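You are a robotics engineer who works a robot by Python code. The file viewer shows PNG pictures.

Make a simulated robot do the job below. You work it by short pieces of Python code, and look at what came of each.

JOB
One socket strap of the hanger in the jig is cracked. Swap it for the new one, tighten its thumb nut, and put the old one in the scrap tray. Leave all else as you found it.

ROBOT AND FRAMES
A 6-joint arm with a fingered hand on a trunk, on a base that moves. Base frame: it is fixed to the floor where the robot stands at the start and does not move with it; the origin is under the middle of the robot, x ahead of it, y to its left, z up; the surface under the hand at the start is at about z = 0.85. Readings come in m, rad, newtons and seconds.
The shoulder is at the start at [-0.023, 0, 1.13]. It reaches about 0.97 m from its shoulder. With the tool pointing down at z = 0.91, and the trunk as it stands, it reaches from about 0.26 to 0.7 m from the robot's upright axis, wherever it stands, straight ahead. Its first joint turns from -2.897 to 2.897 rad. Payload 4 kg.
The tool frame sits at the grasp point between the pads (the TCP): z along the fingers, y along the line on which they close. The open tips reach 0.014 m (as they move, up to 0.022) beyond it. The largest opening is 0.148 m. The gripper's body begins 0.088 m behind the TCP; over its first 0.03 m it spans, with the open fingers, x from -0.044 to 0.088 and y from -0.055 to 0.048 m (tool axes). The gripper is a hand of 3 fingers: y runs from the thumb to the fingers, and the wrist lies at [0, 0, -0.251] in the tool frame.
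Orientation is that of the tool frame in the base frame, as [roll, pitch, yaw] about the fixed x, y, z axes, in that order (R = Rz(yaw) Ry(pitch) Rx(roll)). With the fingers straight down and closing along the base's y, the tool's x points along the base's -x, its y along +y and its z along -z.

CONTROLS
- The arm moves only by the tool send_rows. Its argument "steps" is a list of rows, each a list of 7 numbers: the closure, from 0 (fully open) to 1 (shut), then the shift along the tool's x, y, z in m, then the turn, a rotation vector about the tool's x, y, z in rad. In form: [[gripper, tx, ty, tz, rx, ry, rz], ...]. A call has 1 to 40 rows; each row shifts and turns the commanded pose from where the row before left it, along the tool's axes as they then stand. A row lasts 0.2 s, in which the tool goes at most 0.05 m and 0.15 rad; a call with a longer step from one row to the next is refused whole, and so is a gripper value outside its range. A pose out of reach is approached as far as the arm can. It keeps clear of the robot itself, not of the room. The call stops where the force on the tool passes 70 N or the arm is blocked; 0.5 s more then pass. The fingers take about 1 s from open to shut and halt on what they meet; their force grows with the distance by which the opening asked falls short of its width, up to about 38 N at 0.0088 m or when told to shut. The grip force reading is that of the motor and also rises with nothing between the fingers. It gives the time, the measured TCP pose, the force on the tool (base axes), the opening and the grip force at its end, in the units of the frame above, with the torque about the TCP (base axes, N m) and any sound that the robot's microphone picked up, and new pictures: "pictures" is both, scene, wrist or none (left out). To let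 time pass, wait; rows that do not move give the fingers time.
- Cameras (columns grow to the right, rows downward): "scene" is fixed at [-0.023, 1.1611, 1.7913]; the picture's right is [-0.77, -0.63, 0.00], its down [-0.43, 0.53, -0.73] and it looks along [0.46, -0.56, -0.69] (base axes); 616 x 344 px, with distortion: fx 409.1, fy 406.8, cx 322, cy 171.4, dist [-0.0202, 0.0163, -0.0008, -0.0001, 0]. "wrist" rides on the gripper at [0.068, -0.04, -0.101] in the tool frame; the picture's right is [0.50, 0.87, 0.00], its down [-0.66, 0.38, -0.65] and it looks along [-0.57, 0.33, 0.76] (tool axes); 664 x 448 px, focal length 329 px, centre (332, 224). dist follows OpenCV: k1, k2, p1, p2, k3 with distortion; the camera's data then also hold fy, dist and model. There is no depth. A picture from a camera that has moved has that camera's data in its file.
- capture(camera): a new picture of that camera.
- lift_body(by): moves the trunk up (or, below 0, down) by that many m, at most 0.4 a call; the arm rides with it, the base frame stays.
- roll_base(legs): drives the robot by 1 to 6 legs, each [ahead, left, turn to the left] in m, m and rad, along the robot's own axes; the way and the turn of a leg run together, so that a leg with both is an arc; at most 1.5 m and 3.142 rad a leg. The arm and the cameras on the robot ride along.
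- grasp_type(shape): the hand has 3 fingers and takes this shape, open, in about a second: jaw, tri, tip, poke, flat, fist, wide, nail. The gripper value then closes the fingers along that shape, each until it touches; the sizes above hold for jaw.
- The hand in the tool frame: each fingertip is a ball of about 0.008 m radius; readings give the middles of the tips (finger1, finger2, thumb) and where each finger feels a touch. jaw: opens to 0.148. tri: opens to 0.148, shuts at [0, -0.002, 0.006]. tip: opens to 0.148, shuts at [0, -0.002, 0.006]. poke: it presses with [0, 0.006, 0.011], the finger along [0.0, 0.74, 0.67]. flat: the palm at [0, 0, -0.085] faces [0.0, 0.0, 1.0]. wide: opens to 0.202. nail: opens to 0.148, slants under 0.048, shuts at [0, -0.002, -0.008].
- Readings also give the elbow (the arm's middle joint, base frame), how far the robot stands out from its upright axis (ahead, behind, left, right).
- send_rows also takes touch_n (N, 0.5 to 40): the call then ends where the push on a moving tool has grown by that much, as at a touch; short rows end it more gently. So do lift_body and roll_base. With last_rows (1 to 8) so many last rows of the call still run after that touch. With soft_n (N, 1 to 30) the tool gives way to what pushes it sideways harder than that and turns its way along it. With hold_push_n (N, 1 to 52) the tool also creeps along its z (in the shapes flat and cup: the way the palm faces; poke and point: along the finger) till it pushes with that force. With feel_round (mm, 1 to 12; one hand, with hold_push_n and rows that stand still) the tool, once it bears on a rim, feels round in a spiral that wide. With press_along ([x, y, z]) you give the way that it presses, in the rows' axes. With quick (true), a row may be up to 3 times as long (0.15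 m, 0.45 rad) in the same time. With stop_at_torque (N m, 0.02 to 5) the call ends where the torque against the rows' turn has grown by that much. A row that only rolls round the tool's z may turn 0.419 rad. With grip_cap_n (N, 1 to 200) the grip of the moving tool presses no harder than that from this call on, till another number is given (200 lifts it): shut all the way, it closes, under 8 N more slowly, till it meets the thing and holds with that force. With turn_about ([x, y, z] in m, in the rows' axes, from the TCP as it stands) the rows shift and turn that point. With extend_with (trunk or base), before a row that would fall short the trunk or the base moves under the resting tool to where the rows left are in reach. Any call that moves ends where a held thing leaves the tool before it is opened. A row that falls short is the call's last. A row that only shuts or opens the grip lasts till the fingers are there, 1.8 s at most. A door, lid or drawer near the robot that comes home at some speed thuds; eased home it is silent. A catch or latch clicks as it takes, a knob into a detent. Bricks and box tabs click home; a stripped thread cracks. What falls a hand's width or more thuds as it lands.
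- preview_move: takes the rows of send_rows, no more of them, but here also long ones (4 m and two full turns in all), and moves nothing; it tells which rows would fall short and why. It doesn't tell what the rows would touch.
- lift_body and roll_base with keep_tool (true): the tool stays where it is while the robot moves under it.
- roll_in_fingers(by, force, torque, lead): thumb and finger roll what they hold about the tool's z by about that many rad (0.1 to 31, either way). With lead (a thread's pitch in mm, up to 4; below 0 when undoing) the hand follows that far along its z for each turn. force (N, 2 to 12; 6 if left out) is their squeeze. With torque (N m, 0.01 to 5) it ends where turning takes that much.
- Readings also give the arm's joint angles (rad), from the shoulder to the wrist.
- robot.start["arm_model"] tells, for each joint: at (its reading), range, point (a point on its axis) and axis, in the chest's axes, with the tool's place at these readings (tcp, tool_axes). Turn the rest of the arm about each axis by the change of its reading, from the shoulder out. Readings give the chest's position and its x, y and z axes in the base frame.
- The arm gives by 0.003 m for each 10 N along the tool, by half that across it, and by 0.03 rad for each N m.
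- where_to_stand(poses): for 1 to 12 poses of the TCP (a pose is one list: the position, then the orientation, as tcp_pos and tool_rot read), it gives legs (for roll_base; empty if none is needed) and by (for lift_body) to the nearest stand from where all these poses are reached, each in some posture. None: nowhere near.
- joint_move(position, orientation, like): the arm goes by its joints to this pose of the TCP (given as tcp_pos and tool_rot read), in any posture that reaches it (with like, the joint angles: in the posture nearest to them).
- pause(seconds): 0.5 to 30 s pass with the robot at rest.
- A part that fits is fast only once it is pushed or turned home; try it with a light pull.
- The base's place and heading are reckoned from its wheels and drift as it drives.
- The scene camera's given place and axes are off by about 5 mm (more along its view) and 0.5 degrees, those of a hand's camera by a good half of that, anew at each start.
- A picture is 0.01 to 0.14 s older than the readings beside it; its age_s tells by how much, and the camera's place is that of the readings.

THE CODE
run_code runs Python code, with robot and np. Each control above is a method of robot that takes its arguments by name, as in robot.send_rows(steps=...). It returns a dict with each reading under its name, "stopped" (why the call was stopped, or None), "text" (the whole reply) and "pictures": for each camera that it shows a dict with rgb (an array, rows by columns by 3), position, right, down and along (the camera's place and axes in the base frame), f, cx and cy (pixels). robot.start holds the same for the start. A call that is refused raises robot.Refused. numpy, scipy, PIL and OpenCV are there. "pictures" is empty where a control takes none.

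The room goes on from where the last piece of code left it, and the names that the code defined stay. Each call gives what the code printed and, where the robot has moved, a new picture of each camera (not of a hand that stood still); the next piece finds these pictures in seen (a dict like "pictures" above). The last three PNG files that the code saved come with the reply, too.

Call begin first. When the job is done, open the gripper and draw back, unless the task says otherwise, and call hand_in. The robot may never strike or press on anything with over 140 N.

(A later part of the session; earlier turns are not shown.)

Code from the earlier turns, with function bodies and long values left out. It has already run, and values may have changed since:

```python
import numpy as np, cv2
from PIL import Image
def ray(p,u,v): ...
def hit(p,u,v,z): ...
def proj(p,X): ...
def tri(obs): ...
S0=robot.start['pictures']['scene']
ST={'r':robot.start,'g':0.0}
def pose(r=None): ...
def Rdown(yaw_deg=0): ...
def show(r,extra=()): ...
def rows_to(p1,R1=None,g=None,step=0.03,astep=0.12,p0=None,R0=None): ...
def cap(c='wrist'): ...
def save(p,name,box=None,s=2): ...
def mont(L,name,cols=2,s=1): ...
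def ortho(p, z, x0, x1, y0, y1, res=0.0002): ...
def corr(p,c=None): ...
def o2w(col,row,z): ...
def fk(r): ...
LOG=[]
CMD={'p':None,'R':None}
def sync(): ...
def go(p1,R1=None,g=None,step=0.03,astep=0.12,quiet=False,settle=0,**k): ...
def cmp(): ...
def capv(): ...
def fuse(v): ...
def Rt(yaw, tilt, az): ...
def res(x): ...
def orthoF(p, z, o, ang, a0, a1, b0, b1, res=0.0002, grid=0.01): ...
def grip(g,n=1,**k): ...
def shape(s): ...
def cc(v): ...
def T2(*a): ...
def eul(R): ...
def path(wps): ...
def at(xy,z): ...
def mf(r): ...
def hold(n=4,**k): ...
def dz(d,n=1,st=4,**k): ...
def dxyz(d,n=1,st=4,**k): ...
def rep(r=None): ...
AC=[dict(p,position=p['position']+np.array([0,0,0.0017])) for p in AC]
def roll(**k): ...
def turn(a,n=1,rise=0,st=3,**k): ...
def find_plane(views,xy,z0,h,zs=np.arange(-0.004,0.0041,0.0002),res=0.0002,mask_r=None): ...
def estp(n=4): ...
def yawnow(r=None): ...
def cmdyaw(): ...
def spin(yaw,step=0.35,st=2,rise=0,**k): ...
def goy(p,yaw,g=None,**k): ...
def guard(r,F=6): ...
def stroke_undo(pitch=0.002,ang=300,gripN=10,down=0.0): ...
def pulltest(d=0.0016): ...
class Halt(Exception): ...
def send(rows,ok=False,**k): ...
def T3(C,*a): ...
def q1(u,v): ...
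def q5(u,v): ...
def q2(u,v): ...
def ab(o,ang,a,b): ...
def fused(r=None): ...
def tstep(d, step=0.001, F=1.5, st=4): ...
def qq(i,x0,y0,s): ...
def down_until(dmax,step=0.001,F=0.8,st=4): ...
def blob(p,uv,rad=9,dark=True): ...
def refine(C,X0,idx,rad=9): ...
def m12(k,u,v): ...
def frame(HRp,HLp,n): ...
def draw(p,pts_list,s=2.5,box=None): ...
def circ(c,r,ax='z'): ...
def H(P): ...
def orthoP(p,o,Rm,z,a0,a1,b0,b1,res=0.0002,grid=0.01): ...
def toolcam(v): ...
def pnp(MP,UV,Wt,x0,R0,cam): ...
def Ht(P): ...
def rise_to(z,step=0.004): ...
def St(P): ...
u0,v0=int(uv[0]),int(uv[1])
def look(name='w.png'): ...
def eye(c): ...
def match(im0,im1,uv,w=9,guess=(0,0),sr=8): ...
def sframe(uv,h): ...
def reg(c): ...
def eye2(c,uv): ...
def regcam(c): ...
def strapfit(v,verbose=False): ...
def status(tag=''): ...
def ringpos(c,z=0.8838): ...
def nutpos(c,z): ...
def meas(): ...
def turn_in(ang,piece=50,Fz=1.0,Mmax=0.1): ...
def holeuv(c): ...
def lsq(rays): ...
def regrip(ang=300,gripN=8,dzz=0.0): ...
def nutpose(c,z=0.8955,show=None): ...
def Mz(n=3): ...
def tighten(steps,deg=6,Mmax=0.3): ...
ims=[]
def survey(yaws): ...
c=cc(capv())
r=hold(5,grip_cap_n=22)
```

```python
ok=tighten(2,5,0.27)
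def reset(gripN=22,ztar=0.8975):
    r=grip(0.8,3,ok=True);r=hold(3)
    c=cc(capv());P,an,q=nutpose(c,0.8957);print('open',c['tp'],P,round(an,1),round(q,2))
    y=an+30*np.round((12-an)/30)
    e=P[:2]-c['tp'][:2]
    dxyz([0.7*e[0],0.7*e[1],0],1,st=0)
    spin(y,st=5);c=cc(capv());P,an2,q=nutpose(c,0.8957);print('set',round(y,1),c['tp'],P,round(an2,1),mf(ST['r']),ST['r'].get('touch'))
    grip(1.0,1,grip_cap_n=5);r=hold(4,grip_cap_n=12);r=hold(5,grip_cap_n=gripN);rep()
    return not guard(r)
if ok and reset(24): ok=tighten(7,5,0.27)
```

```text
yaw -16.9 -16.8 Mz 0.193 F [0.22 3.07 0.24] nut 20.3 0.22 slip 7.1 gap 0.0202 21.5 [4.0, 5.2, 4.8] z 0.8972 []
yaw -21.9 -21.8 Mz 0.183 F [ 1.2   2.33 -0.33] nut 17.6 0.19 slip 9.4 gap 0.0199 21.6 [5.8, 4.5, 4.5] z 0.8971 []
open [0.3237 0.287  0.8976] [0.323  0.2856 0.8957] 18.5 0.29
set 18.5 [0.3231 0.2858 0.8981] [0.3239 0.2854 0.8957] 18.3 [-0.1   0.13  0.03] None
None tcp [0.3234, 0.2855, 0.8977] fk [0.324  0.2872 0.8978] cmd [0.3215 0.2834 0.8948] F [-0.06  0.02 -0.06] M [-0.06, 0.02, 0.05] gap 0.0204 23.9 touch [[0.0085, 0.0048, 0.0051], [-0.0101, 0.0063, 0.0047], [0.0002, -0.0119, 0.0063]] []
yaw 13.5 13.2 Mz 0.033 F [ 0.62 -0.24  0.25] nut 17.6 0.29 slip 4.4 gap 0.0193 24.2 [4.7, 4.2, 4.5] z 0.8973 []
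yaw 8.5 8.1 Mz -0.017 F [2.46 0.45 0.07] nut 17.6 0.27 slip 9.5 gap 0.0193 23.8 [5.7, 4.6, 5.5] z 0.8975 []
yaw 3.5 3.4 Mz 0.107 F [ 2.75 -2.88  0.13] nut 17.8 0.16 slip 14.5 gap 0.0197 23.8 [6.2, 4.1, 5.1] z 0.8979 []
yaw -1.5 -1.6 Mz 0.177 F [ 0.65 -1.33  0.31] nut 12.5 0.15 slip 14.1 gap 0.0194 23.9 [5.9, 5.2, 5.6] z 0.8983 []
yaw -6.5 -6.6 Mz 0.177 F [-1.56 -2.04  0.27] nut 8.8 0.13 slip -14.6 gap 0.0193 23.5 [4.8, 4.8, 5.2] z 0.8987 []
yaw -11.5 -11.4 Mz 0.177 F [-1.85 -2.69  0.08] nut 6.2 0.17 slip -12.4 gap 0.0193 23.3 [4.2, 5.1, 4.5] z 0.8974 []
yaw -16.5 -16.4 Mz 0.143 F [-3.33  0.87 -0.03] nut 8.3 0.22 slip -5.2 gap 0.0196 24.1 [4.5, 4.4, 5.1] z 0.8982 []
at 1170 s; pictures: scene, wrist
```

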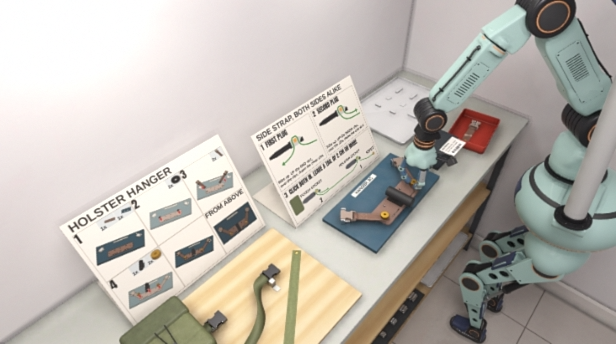

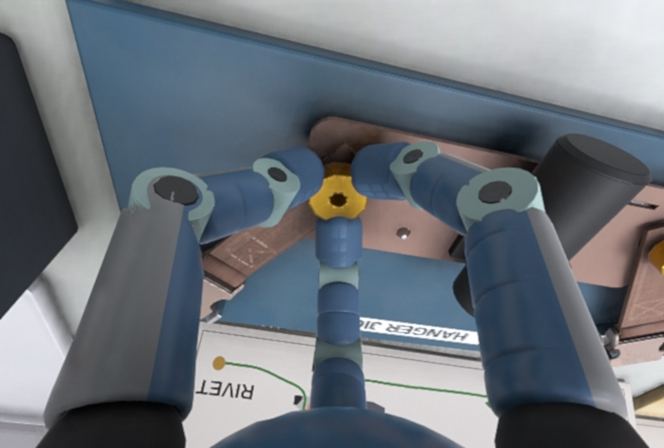

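```python
r=grip(0.8,3,ok=True);r=hold(3);rep()
c=cc(capv());print(c['tp'],nutpose(c,0.8957))
for r,p,R in LOG:
    if r.get('shape') in('tip','tri','jaw') and 105<r['time']<275 and r['grasp_force']>9:
        print(r['time'],r['shape'],round(yawnow(r),1),round((r['tcp_pos'][2]+fk(r)[0][2])/2,4),'gap',r['finger_gap'],r['grasp_force'],'Mz',r['moment'][2],mf(r).round(1),[None if t is None else round(t[2]*1000,1) for t in (r.get('touch') or [])])
```

```text
None tcp [0.3222, 0.2841, 0.898] fk [0.3236 0.286  0.8987] cmd [0.3214 0.2826 0.8948] F [ 0.45  0.22 -0.3 ] M [-0.03, -0.01, -0.01] gap 0.0294 0.0 touch None []
[0.3227 0.2851 0.8981] (array([0.3243, 0.2862, 0.8957]), np.float32(8.101733), np.float32(0.34447291))
203.6 tip -193.4 0.8993 gap 0.0185 20.4 Mz 0.03 [ 0.3  0.2 -0.2] [6.1, 4.9, 5.4]
205.1 tip -189.1 0.8992 gap 0.0186 19.5 Mz 0.0 [1.5 0.8 0.1] [6.5, 4.5, 5.0]
206.3 tip -184.5 0.8993 gap 0.0191 19.8 Mz -0.1 [2.4 1.2 0.2] [5.7, 4.7, 4.6]
207.8 tip -179.8 0.8997 gap 0.0195 20.0 Mz -0.13 [4.1 3.2 0.1] [5.4, 5.0, 5.0]
209.1 tip -179.9 0.8992 gap 0.0198 31.8 Mz -0.25 [4.2 3.7 0.1] [5.2, 4.2, 4.2]
210.6 tip -175.6 0.8983 gap 0.0198 31.7 Mz -0.32 [4.2 3.3 0.2] [4.6, 5.3, 3.3]
212.5 tip -170.5 0.9 gap 0.0 32.1 Mz 0.02 [-6.4  8.7 -0.2] []
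213.6 tip -166.2 0.8994 gap 0.0 32.5 Mz -0.02 [-0.3  1.2  0.1] []
215.1 tip -161.3 0.899 gap 0.0 31.7 Mz 0.04 [-4.6 10.2  0.2] [None, None, 1.2]
216.3 tip -156.5 0.8985 gap 0.0 31.9 Mz 0.06 [-8.4 13.3  1.8] [None, None, 0.5]
217.6 tip -152.2 0.899 gap 0.0 32.2 Mz 0.03 [-10.8  10.6   0.3] [None, None, -0.1]
218.8 tip -147.6 0.899 gap 0.0 32.7 Mz -0.03 [-11.9   9.4   0.2] [None, None, 0.7]
271.8 tip -194.0 0.8977 gap 0.0197 14.5 Mz -0.04 [-1.3 -0.1 -0.1] [4.9, 4.6, 5.0]
272.9 tip -190.1 0.8979 gap 0.0197 15.2 Mz -0.1 [-0.9 -0.2 -0.1] [5.2, 5.1, 5.3]
274.4 tip -186.0 0.898 gap 0.0198 14.8 Mz -0.13 [0.1 1.7 0.1] [4.3, 5.7, 5.1]
at 1173 s; pictures: scene, wrist
```

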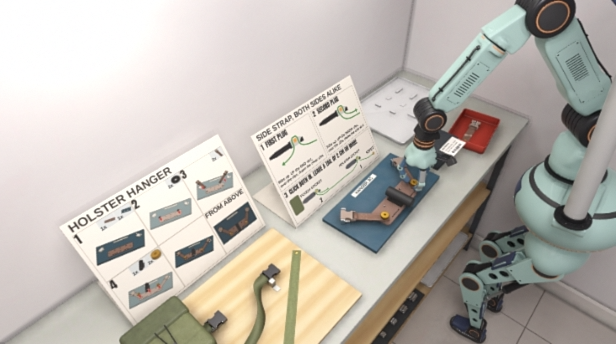

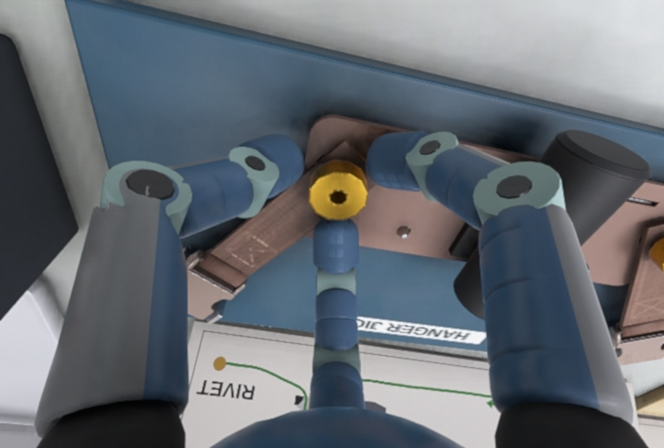

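```python
for r,p,R in LOG:
    if r.get('shape') in('tip','tri','jaw','nail') and 219<r['time']<325:
        print(r['time'],r['shape'],round(yawnow(r),1),round((r['tcp_pos'][2]+fk(r)[0][2])/2,4),'gap',r['finger_gap'],r['grasp_force'],'Mz',r['moment'][2],mf(r).round(1),[None if t is None else round(t[2]*1000,1) for t in (r.get('touch') or [])])
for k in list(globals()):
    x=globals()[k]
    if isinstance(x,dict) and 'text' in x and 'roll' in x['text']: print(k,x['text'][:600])
```

```text
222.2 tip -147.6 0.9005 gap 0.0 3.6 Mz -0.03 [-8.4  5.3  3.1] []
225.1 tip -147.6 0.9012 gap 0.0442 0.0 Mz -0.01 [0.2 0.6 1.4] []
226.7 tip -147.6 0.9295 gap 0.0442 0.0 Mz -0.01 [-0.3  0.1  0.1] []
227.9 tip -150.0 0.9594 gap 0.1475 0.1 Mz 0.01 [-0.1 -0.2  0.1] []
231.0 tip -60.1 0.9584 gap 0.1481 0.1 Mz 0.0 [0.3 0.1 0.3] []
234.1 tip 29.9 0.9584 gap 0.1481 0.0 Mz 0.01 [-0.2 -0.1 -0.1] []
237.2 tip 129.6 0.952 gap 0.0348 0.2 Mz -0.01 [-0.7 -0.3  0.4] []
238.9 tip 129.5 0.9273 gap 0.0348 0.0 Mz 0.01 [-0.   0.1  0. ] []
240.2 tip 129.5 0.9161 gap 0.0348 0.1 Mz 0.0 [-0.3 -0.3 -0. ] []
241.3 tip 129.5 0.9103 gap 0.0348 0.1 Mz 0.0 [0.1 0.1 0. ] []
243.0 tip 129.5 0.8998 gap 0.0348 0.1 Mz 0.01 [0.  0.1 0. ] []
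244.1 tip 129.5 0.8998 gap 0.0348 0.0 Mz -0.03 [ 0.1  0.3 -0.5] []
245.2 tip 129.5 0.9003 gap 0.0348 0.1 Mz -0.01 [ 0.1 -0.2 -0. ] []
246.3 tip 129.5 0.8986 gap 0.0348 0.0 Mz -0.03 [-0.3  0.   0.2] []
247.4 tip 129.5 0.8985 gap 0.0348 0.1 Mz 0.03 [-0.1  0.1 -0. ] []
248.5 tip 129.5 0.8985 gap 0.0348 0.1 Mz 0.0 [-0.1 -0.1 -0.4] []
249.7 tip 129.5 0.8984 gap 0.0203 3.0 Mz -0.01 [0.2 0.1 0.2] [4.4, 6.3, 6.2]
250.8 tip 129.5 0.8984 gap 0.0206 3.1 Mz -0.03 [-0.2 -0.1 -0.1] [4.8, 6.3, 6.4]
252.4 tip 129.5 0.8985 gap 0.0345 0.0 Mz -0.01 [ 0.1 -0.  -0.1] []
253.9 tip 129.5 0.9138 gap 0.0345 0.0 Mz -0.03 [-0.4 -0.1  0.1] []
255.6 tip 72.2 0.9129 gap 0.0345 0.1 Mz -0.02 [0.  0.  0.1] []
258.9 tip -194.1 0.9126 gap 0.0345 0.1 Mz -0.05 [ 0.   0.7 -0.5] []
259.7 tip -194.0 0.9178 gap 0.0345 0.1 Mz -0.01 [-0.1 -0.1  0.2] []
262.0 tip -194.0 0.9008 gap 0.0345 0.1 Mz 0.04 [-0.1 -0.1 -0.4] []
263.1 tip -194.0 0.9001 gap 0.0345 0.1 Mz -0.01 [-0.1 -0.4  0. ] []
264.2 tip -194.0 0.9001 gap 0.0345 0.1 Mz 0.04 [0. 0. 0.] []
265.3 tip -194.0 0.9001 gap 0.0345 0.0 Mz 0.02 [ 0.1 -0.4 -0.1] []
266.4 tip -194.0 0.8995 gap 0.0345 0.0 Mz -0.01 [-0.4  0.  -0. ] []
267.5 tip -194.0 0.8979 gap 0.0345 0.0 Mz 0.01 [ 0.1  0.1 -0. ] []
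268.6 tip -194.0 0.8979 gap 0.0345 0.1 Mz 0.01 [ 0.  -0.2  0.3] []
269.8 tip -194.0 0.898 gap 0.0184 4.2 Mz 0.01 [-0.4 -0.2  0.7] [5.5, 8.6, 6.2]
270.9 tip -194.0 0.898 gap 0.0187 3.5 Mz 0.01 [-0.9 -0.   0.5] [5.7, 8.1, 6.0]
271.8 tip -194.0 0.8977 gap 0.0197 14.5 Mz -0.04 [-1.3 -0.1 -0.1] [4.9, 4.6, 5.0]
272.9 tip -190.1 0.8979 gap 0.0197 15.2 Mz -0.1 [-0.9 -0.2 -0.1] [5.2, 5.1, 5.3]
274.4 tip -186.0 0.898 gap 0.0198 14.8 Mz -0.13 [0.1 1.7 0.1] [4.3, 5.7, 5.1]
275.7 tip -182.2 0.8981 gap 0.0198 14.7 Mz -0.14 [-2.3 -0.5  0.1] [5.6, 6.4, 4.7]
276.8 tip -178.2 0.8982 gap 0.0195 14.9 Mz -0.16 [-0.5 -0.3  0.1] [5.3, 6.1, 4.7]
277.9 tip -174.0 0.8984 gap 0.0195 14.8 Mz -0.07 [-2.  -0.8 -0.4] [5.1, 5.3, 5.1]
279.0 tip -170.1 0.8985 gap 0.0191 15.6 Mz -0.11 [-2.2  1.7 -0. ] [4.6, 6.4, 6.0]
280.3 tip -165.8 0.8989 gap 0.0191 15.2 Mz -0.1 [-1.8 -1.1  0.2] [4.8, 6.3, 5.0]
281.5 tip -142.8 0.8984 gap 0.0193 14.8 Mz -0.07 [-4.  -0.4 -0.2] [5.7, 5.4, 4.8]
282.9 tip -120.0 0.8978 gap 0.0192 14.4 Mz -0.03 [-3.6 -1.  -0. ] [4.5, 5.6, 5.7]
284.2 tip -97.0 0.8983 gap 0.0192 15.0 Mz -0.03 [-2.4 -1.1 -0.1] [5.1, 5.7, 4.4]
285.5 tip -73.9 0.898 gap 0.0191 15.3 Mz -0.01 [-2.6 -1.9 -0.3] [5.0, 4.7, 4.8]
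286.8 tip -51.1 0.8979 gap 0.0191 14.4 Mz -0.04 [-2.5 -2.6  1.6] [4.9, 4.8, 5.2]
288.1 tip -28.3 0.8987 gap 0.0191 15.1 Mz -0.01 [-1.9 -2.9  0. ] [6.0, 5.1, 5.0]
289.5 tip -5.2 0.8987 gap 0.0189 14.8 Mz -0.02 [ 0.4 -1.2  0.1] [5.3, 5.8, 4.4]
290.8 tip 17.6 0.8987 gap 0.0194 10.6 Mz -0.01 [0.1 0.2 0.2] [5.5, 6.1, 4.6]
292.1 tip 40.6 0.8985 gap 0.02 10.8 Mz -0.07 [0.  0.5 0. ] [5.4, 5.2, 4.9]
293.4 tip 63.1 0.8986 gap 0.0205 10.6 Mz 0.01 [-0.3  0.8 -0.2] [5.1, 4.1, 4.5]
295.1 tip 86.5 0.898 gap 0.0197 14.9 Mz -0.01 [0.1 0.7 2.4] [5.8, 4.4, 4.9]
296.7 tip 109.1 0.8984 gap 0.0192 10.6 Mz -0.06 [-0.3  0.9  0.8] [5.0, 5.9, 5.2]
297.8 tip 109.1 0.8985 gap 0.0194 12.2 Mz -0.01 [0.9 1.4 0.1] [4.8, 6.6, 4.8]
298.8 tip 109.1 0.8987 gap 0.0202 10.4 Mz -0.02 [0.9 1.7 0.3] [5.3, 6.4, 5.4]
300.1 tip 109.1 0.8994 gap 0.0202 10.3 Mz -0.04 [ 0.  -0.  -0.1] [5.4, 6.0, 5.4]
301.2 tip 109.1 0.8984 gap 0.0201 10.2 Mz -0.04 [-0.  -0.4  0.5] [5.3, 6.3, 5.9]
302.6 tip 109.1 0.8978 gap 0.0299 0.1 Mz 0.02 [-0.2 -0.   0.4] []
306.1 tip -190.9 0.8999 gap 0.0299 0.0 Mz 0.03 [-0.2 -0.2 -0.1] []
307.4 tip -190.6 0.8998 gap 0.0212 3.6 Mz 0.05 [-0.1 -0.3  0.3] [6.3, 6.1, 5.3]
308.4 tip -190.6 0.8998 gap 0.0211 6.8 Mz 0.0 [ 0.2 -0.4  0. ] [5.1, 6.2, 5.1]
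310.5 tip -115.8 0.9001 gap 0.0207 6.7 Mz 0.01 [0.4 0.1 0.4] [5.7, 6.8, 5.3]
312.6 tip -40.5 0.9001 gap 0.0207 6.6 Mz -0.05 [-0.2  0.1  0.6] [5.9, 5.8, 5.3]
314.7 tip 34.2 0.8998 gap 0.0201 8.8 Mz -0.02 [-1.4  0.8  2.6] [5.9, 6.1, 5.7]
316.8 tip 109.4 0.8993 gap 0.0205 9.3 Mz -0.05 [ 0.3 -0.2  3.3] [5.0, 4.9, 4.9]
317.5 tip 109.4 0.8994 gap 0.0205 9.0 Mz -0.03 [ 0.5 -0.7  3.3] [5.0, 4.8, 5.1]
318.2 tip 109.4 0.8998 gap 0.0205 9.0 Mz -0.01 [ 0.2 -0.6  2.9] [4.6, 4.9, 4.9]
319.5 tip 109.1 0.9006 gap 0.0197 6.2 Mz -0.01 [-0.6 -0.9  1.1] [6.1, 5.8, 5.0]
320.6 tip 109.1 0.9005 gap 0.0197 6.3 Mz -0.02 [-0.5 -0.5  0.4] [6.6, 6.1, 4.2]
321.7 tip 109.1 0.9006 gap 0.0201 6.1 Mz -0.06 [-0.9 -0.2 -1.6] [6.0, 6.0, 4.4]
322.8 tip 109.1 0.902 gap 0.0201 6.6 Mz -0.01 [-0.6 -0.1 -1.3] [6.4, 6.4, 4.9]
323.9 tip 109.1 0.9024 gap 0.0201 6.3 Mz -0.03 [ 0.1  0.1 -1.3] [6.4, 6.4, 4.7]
at 1173 s; pictures: none, as the robot has not moved
```

```python
dxyz([0.0009,0.0006,0],1,st=1)
P,T,an,c=survey([-80,-20,50])
```

```text
-80 [0.3235 0.286  0.898 ] [0.324  0.287  0.8955] 7.2 0.36 [-0.16  0.18 -0.16] None
-20 [0.3245 0.2864 0.8983] [0.3248 0.2868 0.8955] 8.3 0.36 [0.42 0.1  0.26] None
50 [0.3233 0.2853 0.8976] [0.3244 0.2863 0.8955] 8.3 0.31 [-0.1  -0.05  0.08] None
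nut [0.3245 0.2867 0.8952] hand [0.3238 0.2859 0.8979] flats 7.9355626
at 1178 s; pictures: scene, wrist
```

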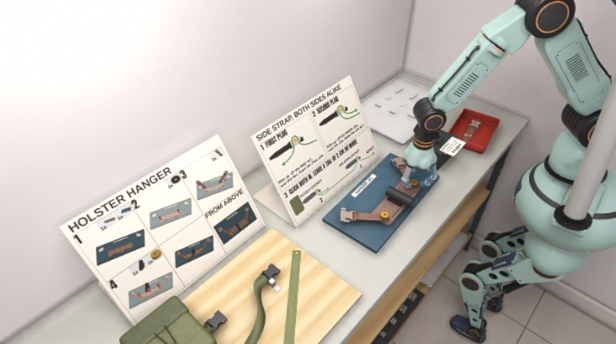

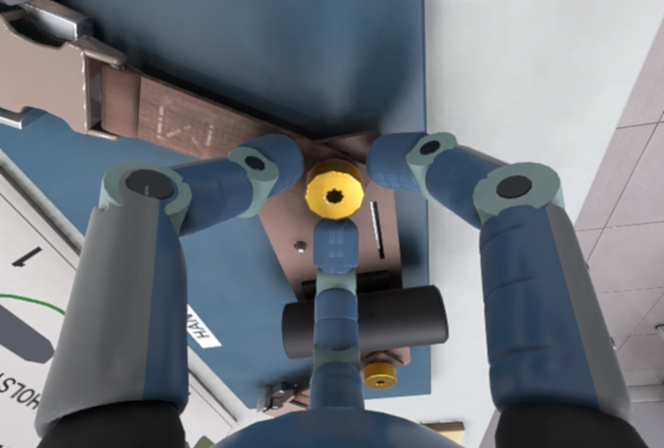

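```python
def bite(steps,deg=4,Mmax=0.3):
    for i in range(steps):
        r=turn(np.radians(deg),1,st=3,ok=True,touch_n=6);f=mf(r)
        tz=[None if t is None else round(t[2]*1000,1) for t in (r.get('touch') or [])]
        if r['stopped'] or np.linalg.norm(f)>7 or r['finger_gap']<0.0175 or len(tz)<3 or None in tz or min(tz)<3.0:
            grip(0.8,3,ok=True);print('let go');rep(r);return False
        m=Mz(2);c=cc(capv());P,an,q=nutpose(c)
        print('yaw',round(yawnow(),1),'Mz',round(m,3),'F',f,'nut',round(an,1),round(q,2),'slip',round((an-yawnow()+10)%30-10,1),'gap',r['finger_gap'],r['grasp_force'],tz,'z',round(c['tp'][2],4),'off',((P-c['tp'])[:2]*1000).round(1),[(k,r[k]) for k in r if 'sound' in k or 'heard' in k])
        if m>Mmax:break
    grip(0.8,3,ok=True);hold(2)
    c=cc(capv());print('open',c['tp'],nutpose(c,0.8953))
    return True
spin(7.9,st=1);dxyz([0.0007,0.0008,-0.0008],1,st=6);c=cc(capv());print(c['tp'],nutpose(c));rep()
grip(1.0,1,grip_cap_n=5);r=hold(4,grip_cap_n=15);r=hold(5,grip_cap_n=31);rep();print(r['fingertips'])
if not guard(r): ok=bite(7,4,0.3)
else: grip(0.8,3,ok=True)
```

```text
[0.3262 0.2872 0.8978] (array([0.3257, 0.2869, 0.8955]), np.float32(7.4012985), np.float32(0.459203))
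None tcp [0.326, 0.2864, 0.8986] fk [0.3264 0.2878 0.8983] cmd [0.323 0.284 0.894] F [0.   0.03 0.12] M [0.03, -0.02, 0.01] gap 0.0295 0.0 touch None []
None tcp [0.326, 0.2865, 0.8982] fk [0.3262 0.2876 0.8979] cmd [0.323 0.284 0.894] F [-0.23 -0.02  0.48] M [0.02, 0.0, 0.0] gap 0.0195 21.7 touch [[0.0106, 0.0047, 0.0056], [-0.0095, 0.0057, 0.0053], [0.0019, -0.011, 0.0051]] []
[[0.0144, 0.0077, 0.0062], [-0.014, 0.009, 0.0054], [0.0005, -0.0162, 0.0046]]
yaw 3.8 Mz 0.045 F [-0.08  0.34  0.14] nut 6.9 0.25 slip 3.1 gap 0.0195 21.7 [5.9, 5.0, 5.1] z 0.8971 off [-0.8 -0.5] []
yaw -0.1 Mz 0.065 F [1.17 0.23 0.03] nut 7.6 0.27 slip 7.7 gap 0.0195 30.6 [6.5, 4.3, 5.1] z 0.8975 off [-1.1  0.4] []
yaw -4.2 Mz 0.175 F [ 2.05 -1.61  0.01] nut 7.3 0.17 slip 11.5 gap 0.0197 31.1 [7.2, 3.5, 5.3] z 0.8974 off [-1.5  0.5] []
yaw -7.9 Mz 0.28 F [ 1.07 -4.23 -0.49] nut 3.4 0.21 slip 11.3 gap 0.0198 30.5 [6.9, 4.2, 5.3] z 0.8976 off [-1.   0.8] []
yaw -11.6 Mz 0.34 F [-0.06 -3.8   0.55] nut 0.3 0.22 slip 11.9 gap 0.0201 30.2 [9.0, 4.6, 4.2] z 0.8969 off [-1.2  0.9] []
open [0.3246 0.2863 0.897 ] (array([0.3238, 0.2872, 0.8953]), np.float32(1.2965466), np.float32(0.3064826))
at 1195 s; pictures: scene, wrist
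```

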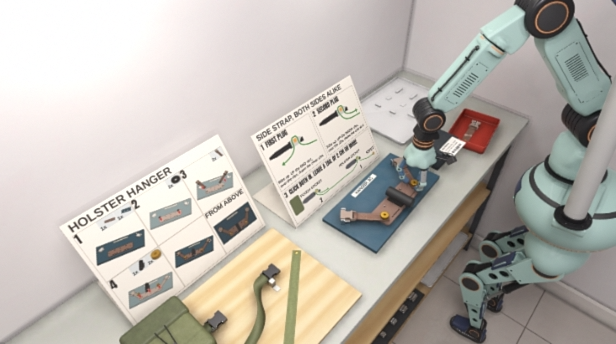

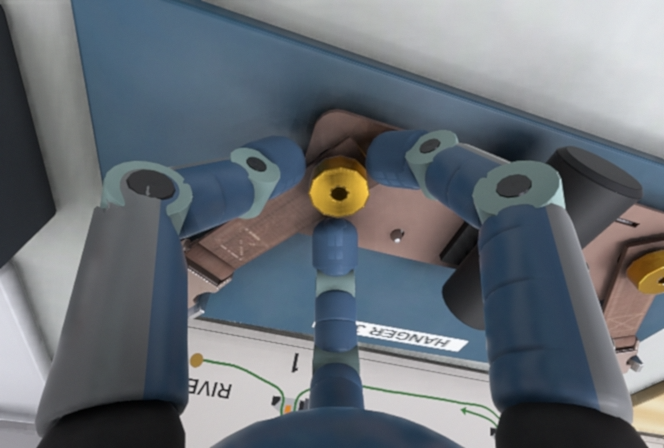

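```python
dxyz([-0.0005,0.0005,0.0008],1,st=1)
P,T,an,c=survey([-40,-160,-100])
y=an+30*np.round((-112-an)/30)
spin(y,st=1);e=P-T;dxyz([e[0]*0.8,e[1]*0.8,0],1,st=5);c=cc(capv());print(y,c['tp'],nutpose(c));rep()
```

```text
-40 [0.3251 0.2873 0.8992] [0.3233 0.2863 0.8955] 1.8 0.29 [-0.11 -0.11  0.1 ] None
-160 [0.3253 0.2879 0.8983] [0.3233 0.2863 0.8955] 0.7 0.22 [0.14 0.74 0.5 ] None
-100 [0.3251 0.2875 0.898 ] [0.3232 0.2857 0.8955] 0.7 0.32 [-0.03  0.23  0.37] None
nut [0.3232 0.2862 0.8957] hand [0.3252 0.2875 0.8985] flats 1.0626026
-118.9374 [0.3243 0.2867 0.8975] (array([0.3232, 0.2864, 0.8955]), np.float32(1.0099572), np.float32(0.39947024))
None tcp [0.324, 0.2863, 0.8973] fk [0.3245 0.2872 0.8988] cmd [0.3209 0.2834 0.8948] F [-0.24 -0.17  0.01] M [-0.03, -0.02, -0.02] gap 0.031 0.0 touch None []
at 1203 s; pictures: scene, wrist
```

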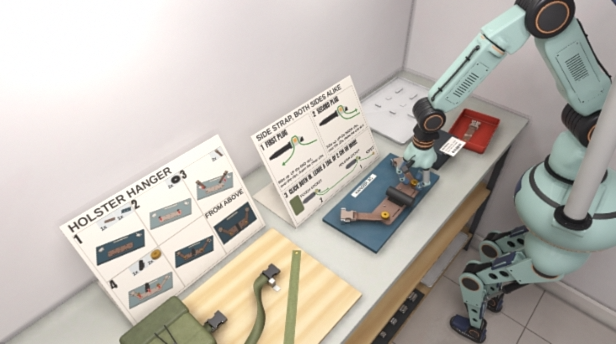

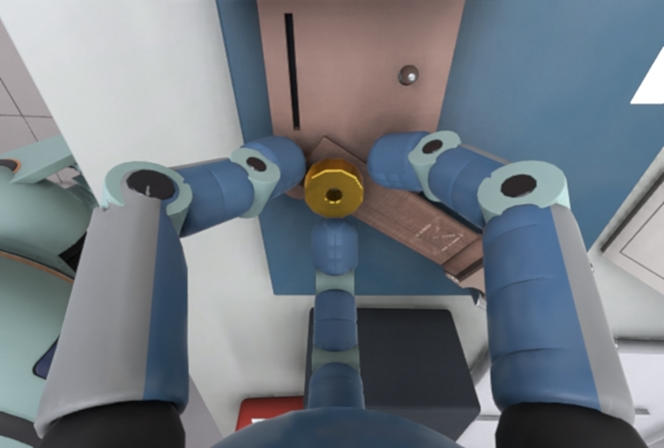

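```python
dxyz([-0.0007,-0.0002,0],1,st=4)
grip(1.0,1,grip_cap_n=5);r=hold(4,grip_cap_n=15);r=hold(10,grip_cap_n=31);rep();print(r['fingertips'])
if not guard(r): ok=bite(7,3.5,0.3)
else: grip(0.8,3,ok=True)
```

```text
None tcp [0.324, 0.2875, 0.898] fk [0.3246 0.2884 0.8983] cmd [0.3202 0.2832 0.8948] F [-0.09  1.35  0.12] M [-0.01, 0.01, 0.04] gap 0.0199 31.1 touch [[0.0084, 0.0062, 0.0036], [-0.0111, 0.0063, 0.005], [-0.001, -0.0095, 0.0047]] []
[[0.0136, 0.006, 0.0037], [-0.0147, 0.0089, 0.0052], [0.0, -0.0151, 0.0046]]
yaw -122.2 Mz 0.16 F [0.85 2.08 0.16] nut 0.3 0.33 slip 2.5 gap 0.0199 30.8 [4.5, 5.1, 4.8] z 0.8974 off [-0.5 -1.7] []
yaw -126.0 Mz 0.215 F [ 0.77  4.49 -0.08] nut 24.6 0.4 slip 0.6 gap 0.0201 30.6 [3.7, 5.3, 5.3] z 0.898 off [-0.9 -2.1] []
yaw -129.2 Mz 0.23 F [2.01 2.66 0.1 ] nut 21.1 0.36 slip 0.3 gap 0.0202 30.8 [3.8, 4.9, 3.9] z 0.8981 off [-1.  -2.3] []
yaw -133.0 Mz 0.26 F [2.22 2.39 0.42] nut 18.2 0.31 slip 1.2 gap 0.0204 30.6 [3.5, 4.8, 3.7] z 0.8974 off [-1.1 -1.8] []
Traceback (most recent call last):
  File "code138", line 3, in <module>
    if not guard(r): ok=bite(7,3.5,0.3)
                        ~~~~^^^^^^^^^^^
  File "code136", line 6, in bite
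    grip(0.8,3,ok=True);print('let go');rep(r);return False
    ~~~~^^^^^^^^^^^^^^^
  File "code15", line 3, in grip
    r=send([[float(g),0,0,0,0,0,0]]*n,**k);return r
  File "code47", line 16, in send
    raise Halt('off command %s\n'%(pm-p)+r['text'])
Halt: off command [-0.0077 -0.0095  0.0023]
time: 1216.6
tcp_pos: [0.3109, 0.2791, 0.8984]
tool_rot: [3.141, 0.021, 0.767]
wrist_force: [-22.8, -15.0, 10.8]
mean force: [-13.19, -4.74, 4.39]
moment: [-0.09, -0.02, -0.3]
finger_gap: 0.0285
grasp_force: 0.0
shape: tip
fingertips: [[0.0047, 0.0062, -0.0005], [-0.0203, 0.0109, 0.0062], [-0.0011, -0.0234, 0.006]]
touch: [[0.0067, 0.0132, 0.0043], -, -]
joint angles: [-0.707, 0.471, 0.0, 2.033, -0.161, 0.569, 1.644]
elbow: [0.167, 0.1315, 1.4259]
joints allow a turn about the tool's z of: [1.396, -4.538]
trunk travel left (down, up): [-0.279, 0.037]
robot x, y, heading: [0.0008, 0.0013, 0.001]
stands out: [0.373, 0.276, 0.387, 0.26]
chest position: [-0.0552, -0.0027, 1.1344]
chest axes: [[0.9922, 0.0002, -0.1246], [0.0, 1.0, 0.0017], [0.1246, -0.0017, 0.9922]]
at 1217 s; pictures: scene, wrist
```

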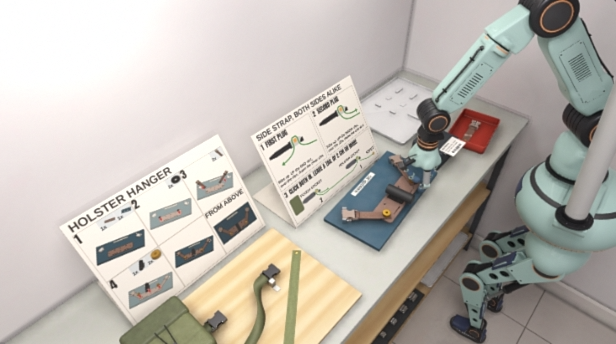

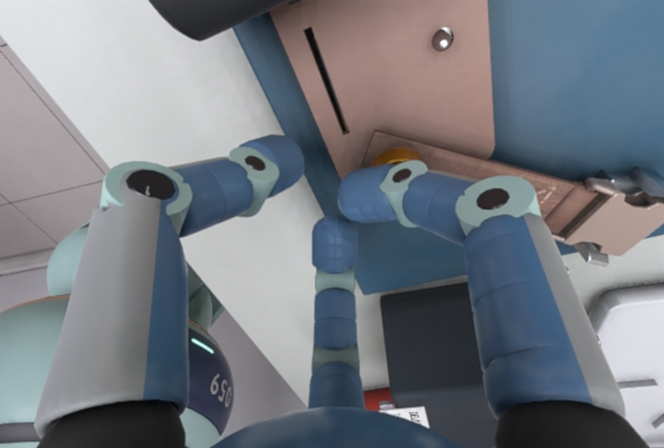

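```python
for r,p,R in LOG[-4:]:
    print(r['time'],r['stopped'],r['tcp_pos'],p,r['wrist_force'],r.get('mean force'),r['moment'],r['finger_gap'],r['grasp_force'],r['fingertips'],r.get('touch'),r['chest position'],[(k,r[k]) for k in r if 'sound' in k or 'heard' in k])
w=cap();s=cap('scene');print(w['position'])
Image.fromarray(cv2.resize(w['rgb'],None,fx=2,fy=2,interpolation=cv2.INTER_CUBIC)).save('w.png')
Image.fromarray(cv2.resize(s['rgb'][v0-55:v0+75,u0-90:u0+70],None,fx=6,fy=6,interpolation=cv2.INTER_CUBIC)).save('s.png')
```

```text
1212.9 None [0.3239, 0.2869, 0.8973] [0.3202 0.2832 0.8948] [2.1, 2.4, 0.4] [2.22, 2.39, 0.42] [0.0, 0.0, 0.26] 0.0204 30.6 [[0.0135, 0.007, 0.0046], [-0.0153, 0.0093, 0.0047], [0.0001, -0.015, 0.004]] [[0.0093, 0.0064, 0.0035], [-0.0119, 0.0064, 0.0048], [0.0, -0.0104, 0.0037]] [-0.0517, -0.0002, 1.1347] []
1213.2 None [0.3239, 0.2869, 0.8973] [0.3202 0.2832 0.8948] [1.9, 2.0, 0.8] [2.44, 1.88, 0.04] [-0.03, -0.04, 0.26] 0.0204 30.8 [[0.0135, 0.007, 0.0046], [-0.0153, 0.0093, 0.0047], [0.0001, -0.015, 0.004]] [[0.0087, 0.0075, 0.0041], [-0.0117, 0.0057, 0.0049], [-0.0009, -0.0103, 0.0042]] [-0.0518, -0.0002, 1.1347] []
1214.2 stopped in row 3: the force on the tool changed by as much as was asked; the commanded pose now lies on the row's line, as far along as the tool got [0.3186, 0.2886, 0.8961] [0.3186 0.2886 0.8961] [-6.9, 8.4, -0.5] [-9.21, 2.73, -0.82] [-0.01, 0.04, 0.0] 0.0008 30.9 [[-0.0113, 0.0031, -0.0074], [-0.0072, -0.0112, -0.0015], [-0.0002, -0.0036, 0.0026]] None [-0.0539, 0.0006, 1.1341] []
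1216.6 None [0.3109, 0.2791, 0.8984] [0.3186 0.2886 0.8961] [-22.8, -15.0, 10.8] [-13.19, -4.74, 4.39] [-0.09, -0.02, -0.3] 0.0285 0.0 [[0.0047, 0.0062, -0.0005], [-0.0203, 0.0109, 0.0062], [-0.0011, -0.0234, 0.006]] [[0.0067, 0.0132, 0.0043], None, None] [-0.0552, -0.0027, 1.1344] []
[0.3331 0.3572 0.9978]
at 1217 s; pictures: w.png, s.png
```

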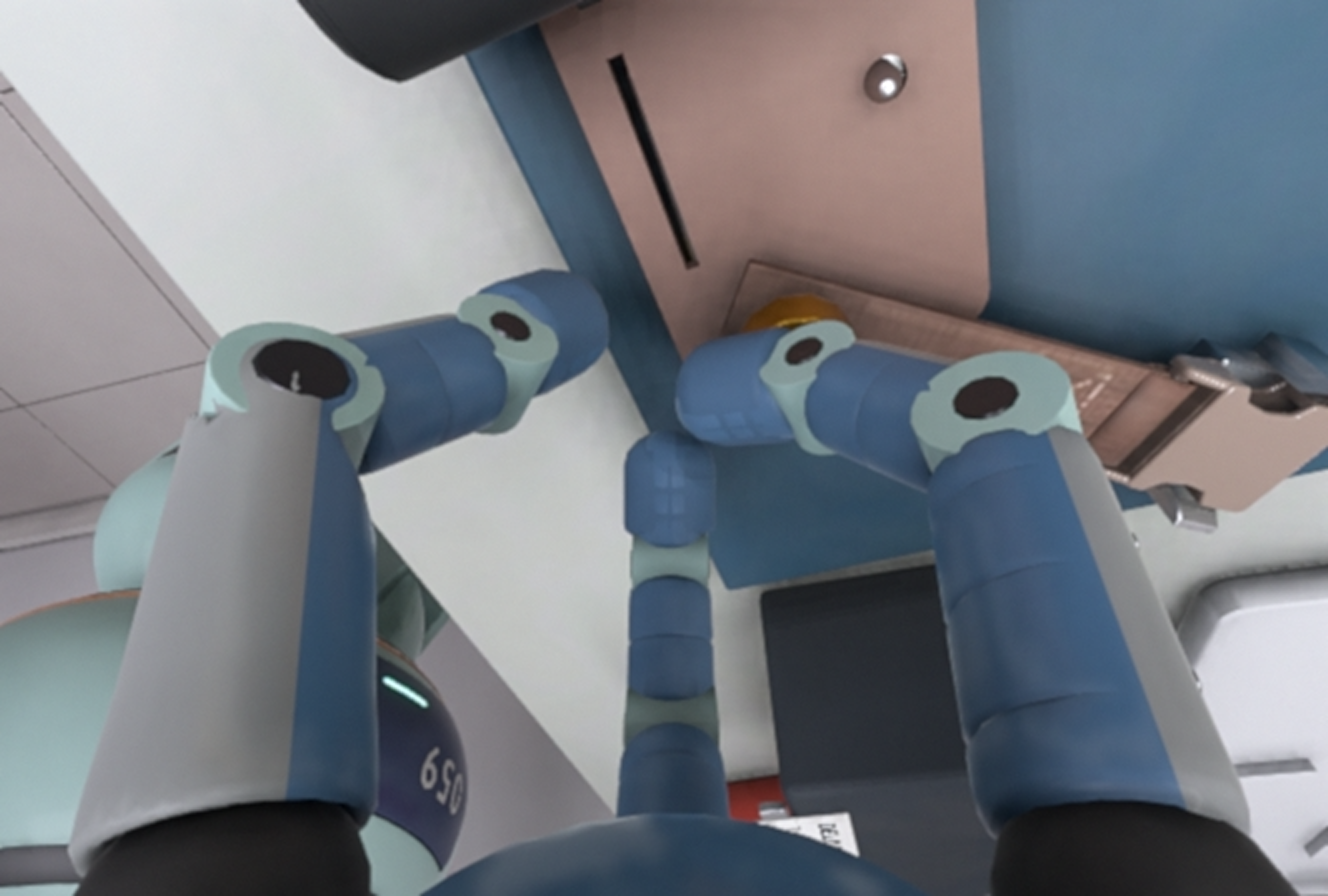

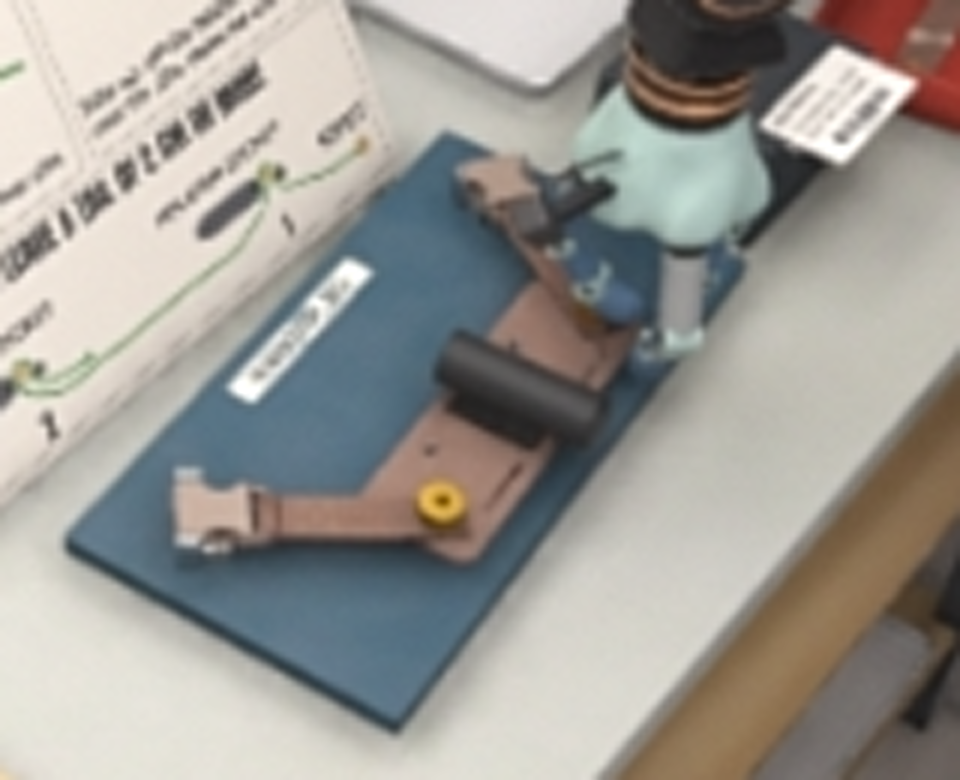

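```python
def rowb(g,d): return [g]+[float(x) for x in CMD['R'].T@np.array(d)]+[0,0,0]
rows=[rowb(0.93,[-0.006,-0.006,0.005]),rowb(0.95,[-0.003,-0.003,0.007]),rowb(0.95,[0,0,0.007]),rowb(0.95,[0,0,0.006])]+[rowb(0.95,[0,0,0])]*4
r=send(rows,ok=True,grip_cap_n=3);rep();print(r['fingertips'])
```

```text
None tcp [0.3139, 0.2773, 0.9231] fk [0.3131 0.2758 0.9221] cmd [0.3096 0.2796 0.9211] F [-0.21 -0.16 -0.1 ] M [0.01, 0.0, -0.01] gap 0.0067 0.1 touch None []
[[0.0101, 0.0065, 0.0049], [-0.0102, 0.0067, 0.0056], [0.0002, -0.0122, 0.0065]]
at 1218 s; pictures: scene, wrist
```

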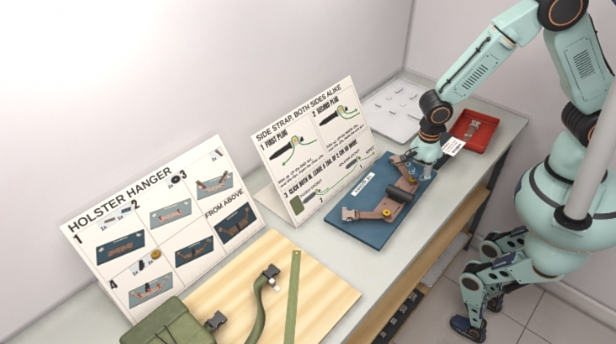

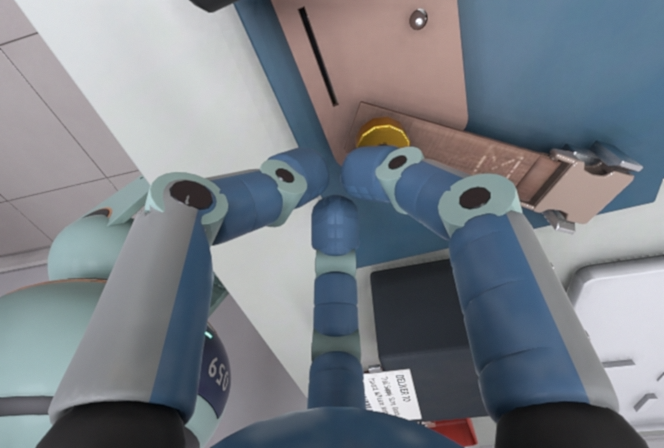

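```python
rise_to(0.99,step=0.015)
grip(0.0,1)
V4=[]
for p,y in [((0.36,0.30,1.0),-150),((0.34,0.36,1.0),-90),((0.36,0.37,1.0),-30),((0.36,0.32,1.0),30)]:
    go(p,Rdown(y),quiet=True,settle=4);V4.append(cc(capv()))
mont([x['rgb'] for x in V4],'m.png',2,1)
s=cap('scene');S9=s
mont([robot.start['pictures']['scene']['rgb'][90:270,300:500] if 'pictures' in robot.start else S0['rgb'][90:270,300:500],s['rgb'][90:270,300:500]],'s.png',2,3.5)
```

```text
at 1231 s; pictures: scene, wrist, m.png, s.png
```

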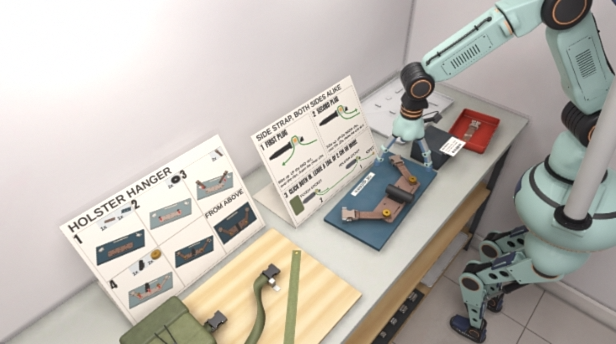

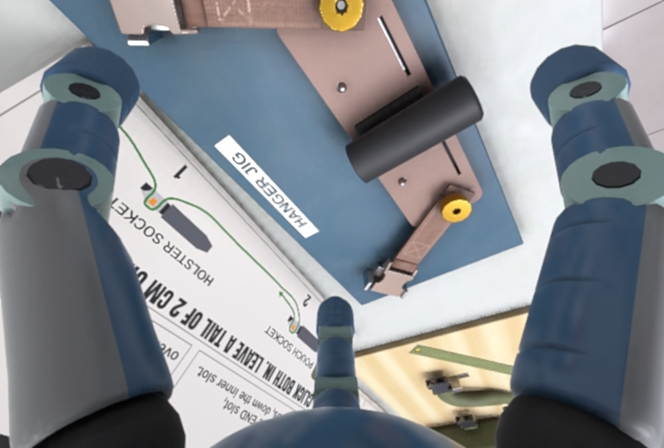

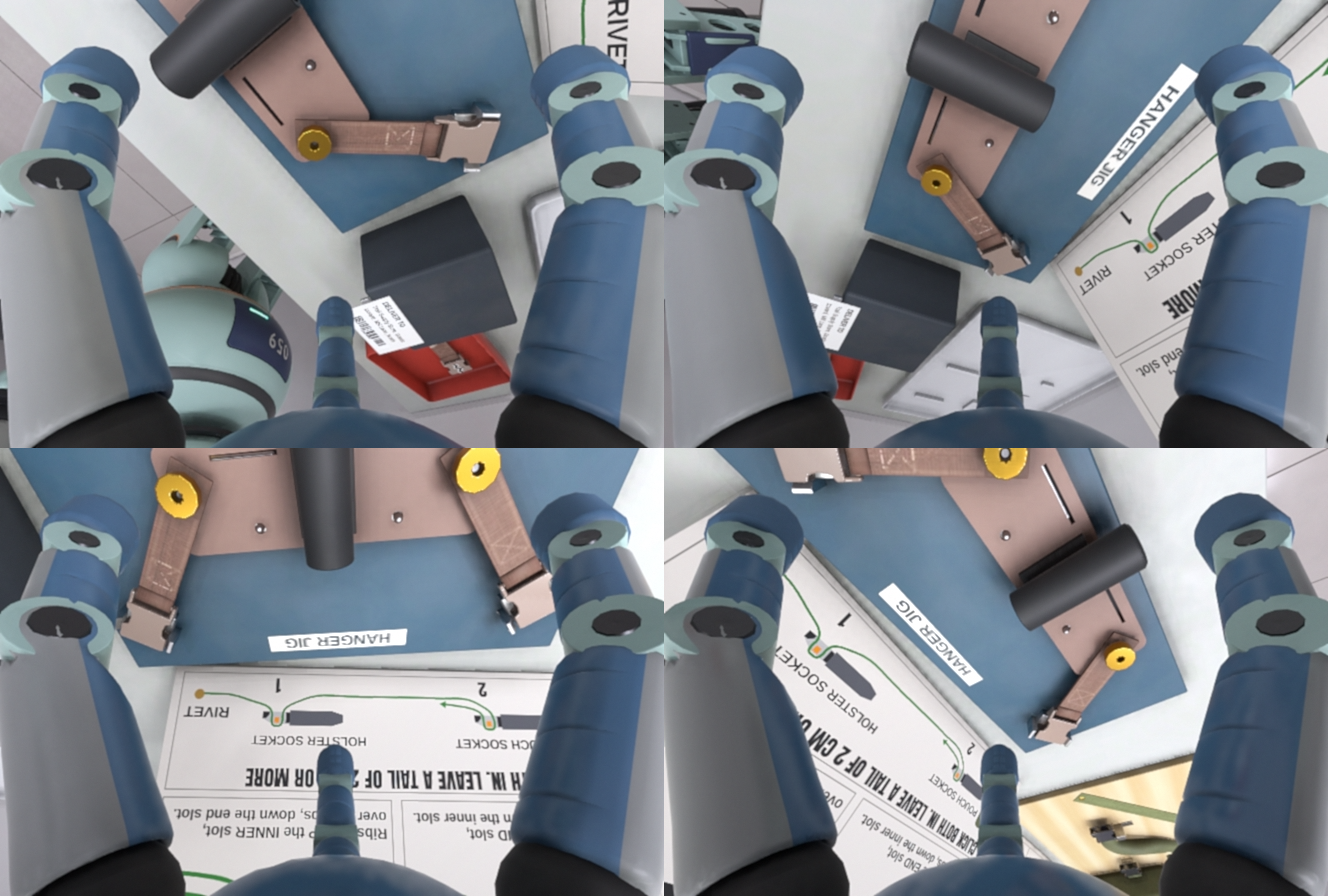

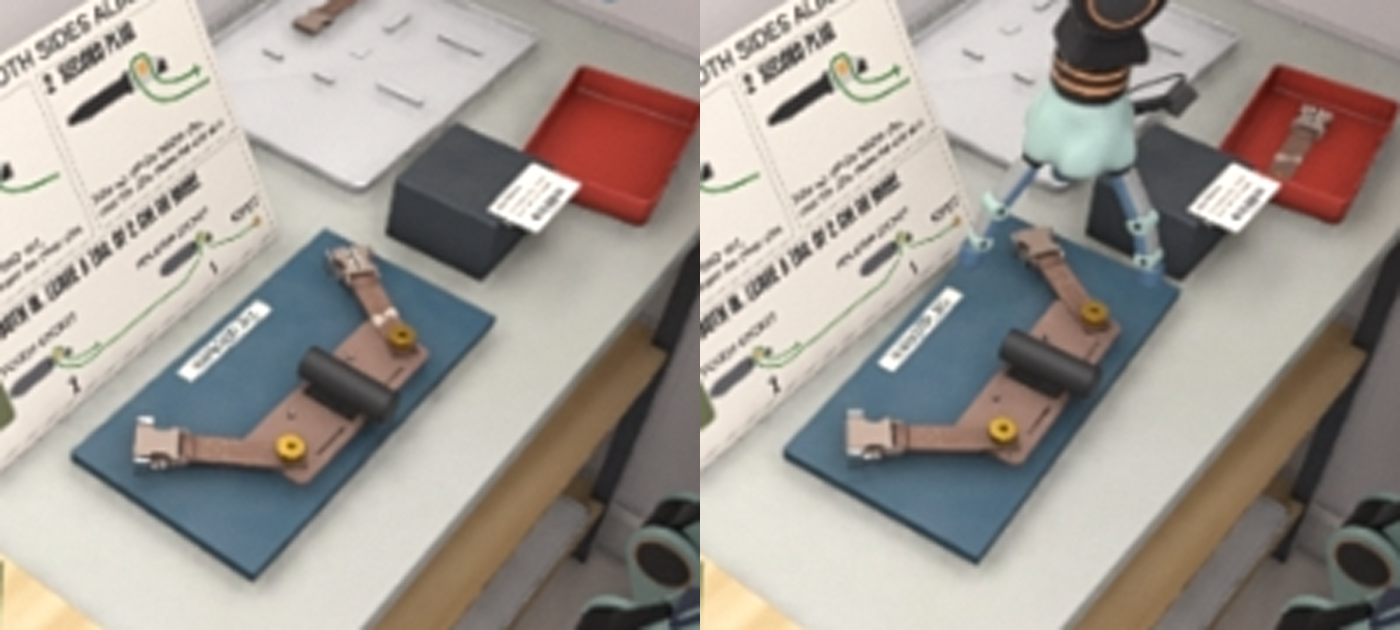

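```python
Sa=robot.start['pictures']['scene'] if 'pictures' in robot.start else S0
print(Sa['position'],S0['position'])
L=[orthoF(x,0.8667,(0.38,0.37),0,-0.14,0.16,-0.28,0.26,res=0.0006,grid=0.05) for x in (AC[1],AC[2],V4[0],V4[2])]
mont(L,'m.png',4,0.75)
L=[orthoF(x,0.8667,(0.38,0.37),0,-0.14,0.16,-0.28,0.26,res=0.0006,grid=0.05) for x in (Sa,S9)]
mont(L,'s.png',2,1)
print([x['position'] for x in AC])
```

```text
[-0.023   1.1611  1.7913] [-0.023   1.1611  1.7913]
[array([0.3388, 0.1882, 1.0492]), array([0.2708, 0.226 , 1.0488]), array([0.2687, 0.301 , 1.0482]), array([0.3334, 0.3396, 1.0478]), array([0.4001, 0.304 , 1.0475]), array([0.3662, 0.346 , 1.0629]), array([0.3138, 0.3533, 1.0432]), array([0.2788, 0.3359, 1.0624]), array([0.2466, 0.3138, 1.0419]), array([0.2559, 0.2552, 1.0626]), array([0.2634, 0.2209, 1.0422]), array([0.3139, 0.1886, 1.0642]), array([0.3673, 0.1883, 1.0437]), array([0.3499, 0.095 , 1.0746]), array([0.3374, 0.2549, 1.1243]), array([0.1937, 0.2207, 1.0643]), array([0.3236, 0.2683, 1.1265]), array([0.31  , 0.4557, 1.0643]), array([0.3175, 0.2843, 1.1233]), array([0.2653, 0.3556, 1.1536]), array([0.2352, 0.1775, 1.1431]), array([0.2655, 0.2304, 1.0732]), array([0.2657, 0.1807, 1.0739]), array([0.294 , 0.2946, 1.1734])]
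at 1231 s; pictures: m.png, s.png
```

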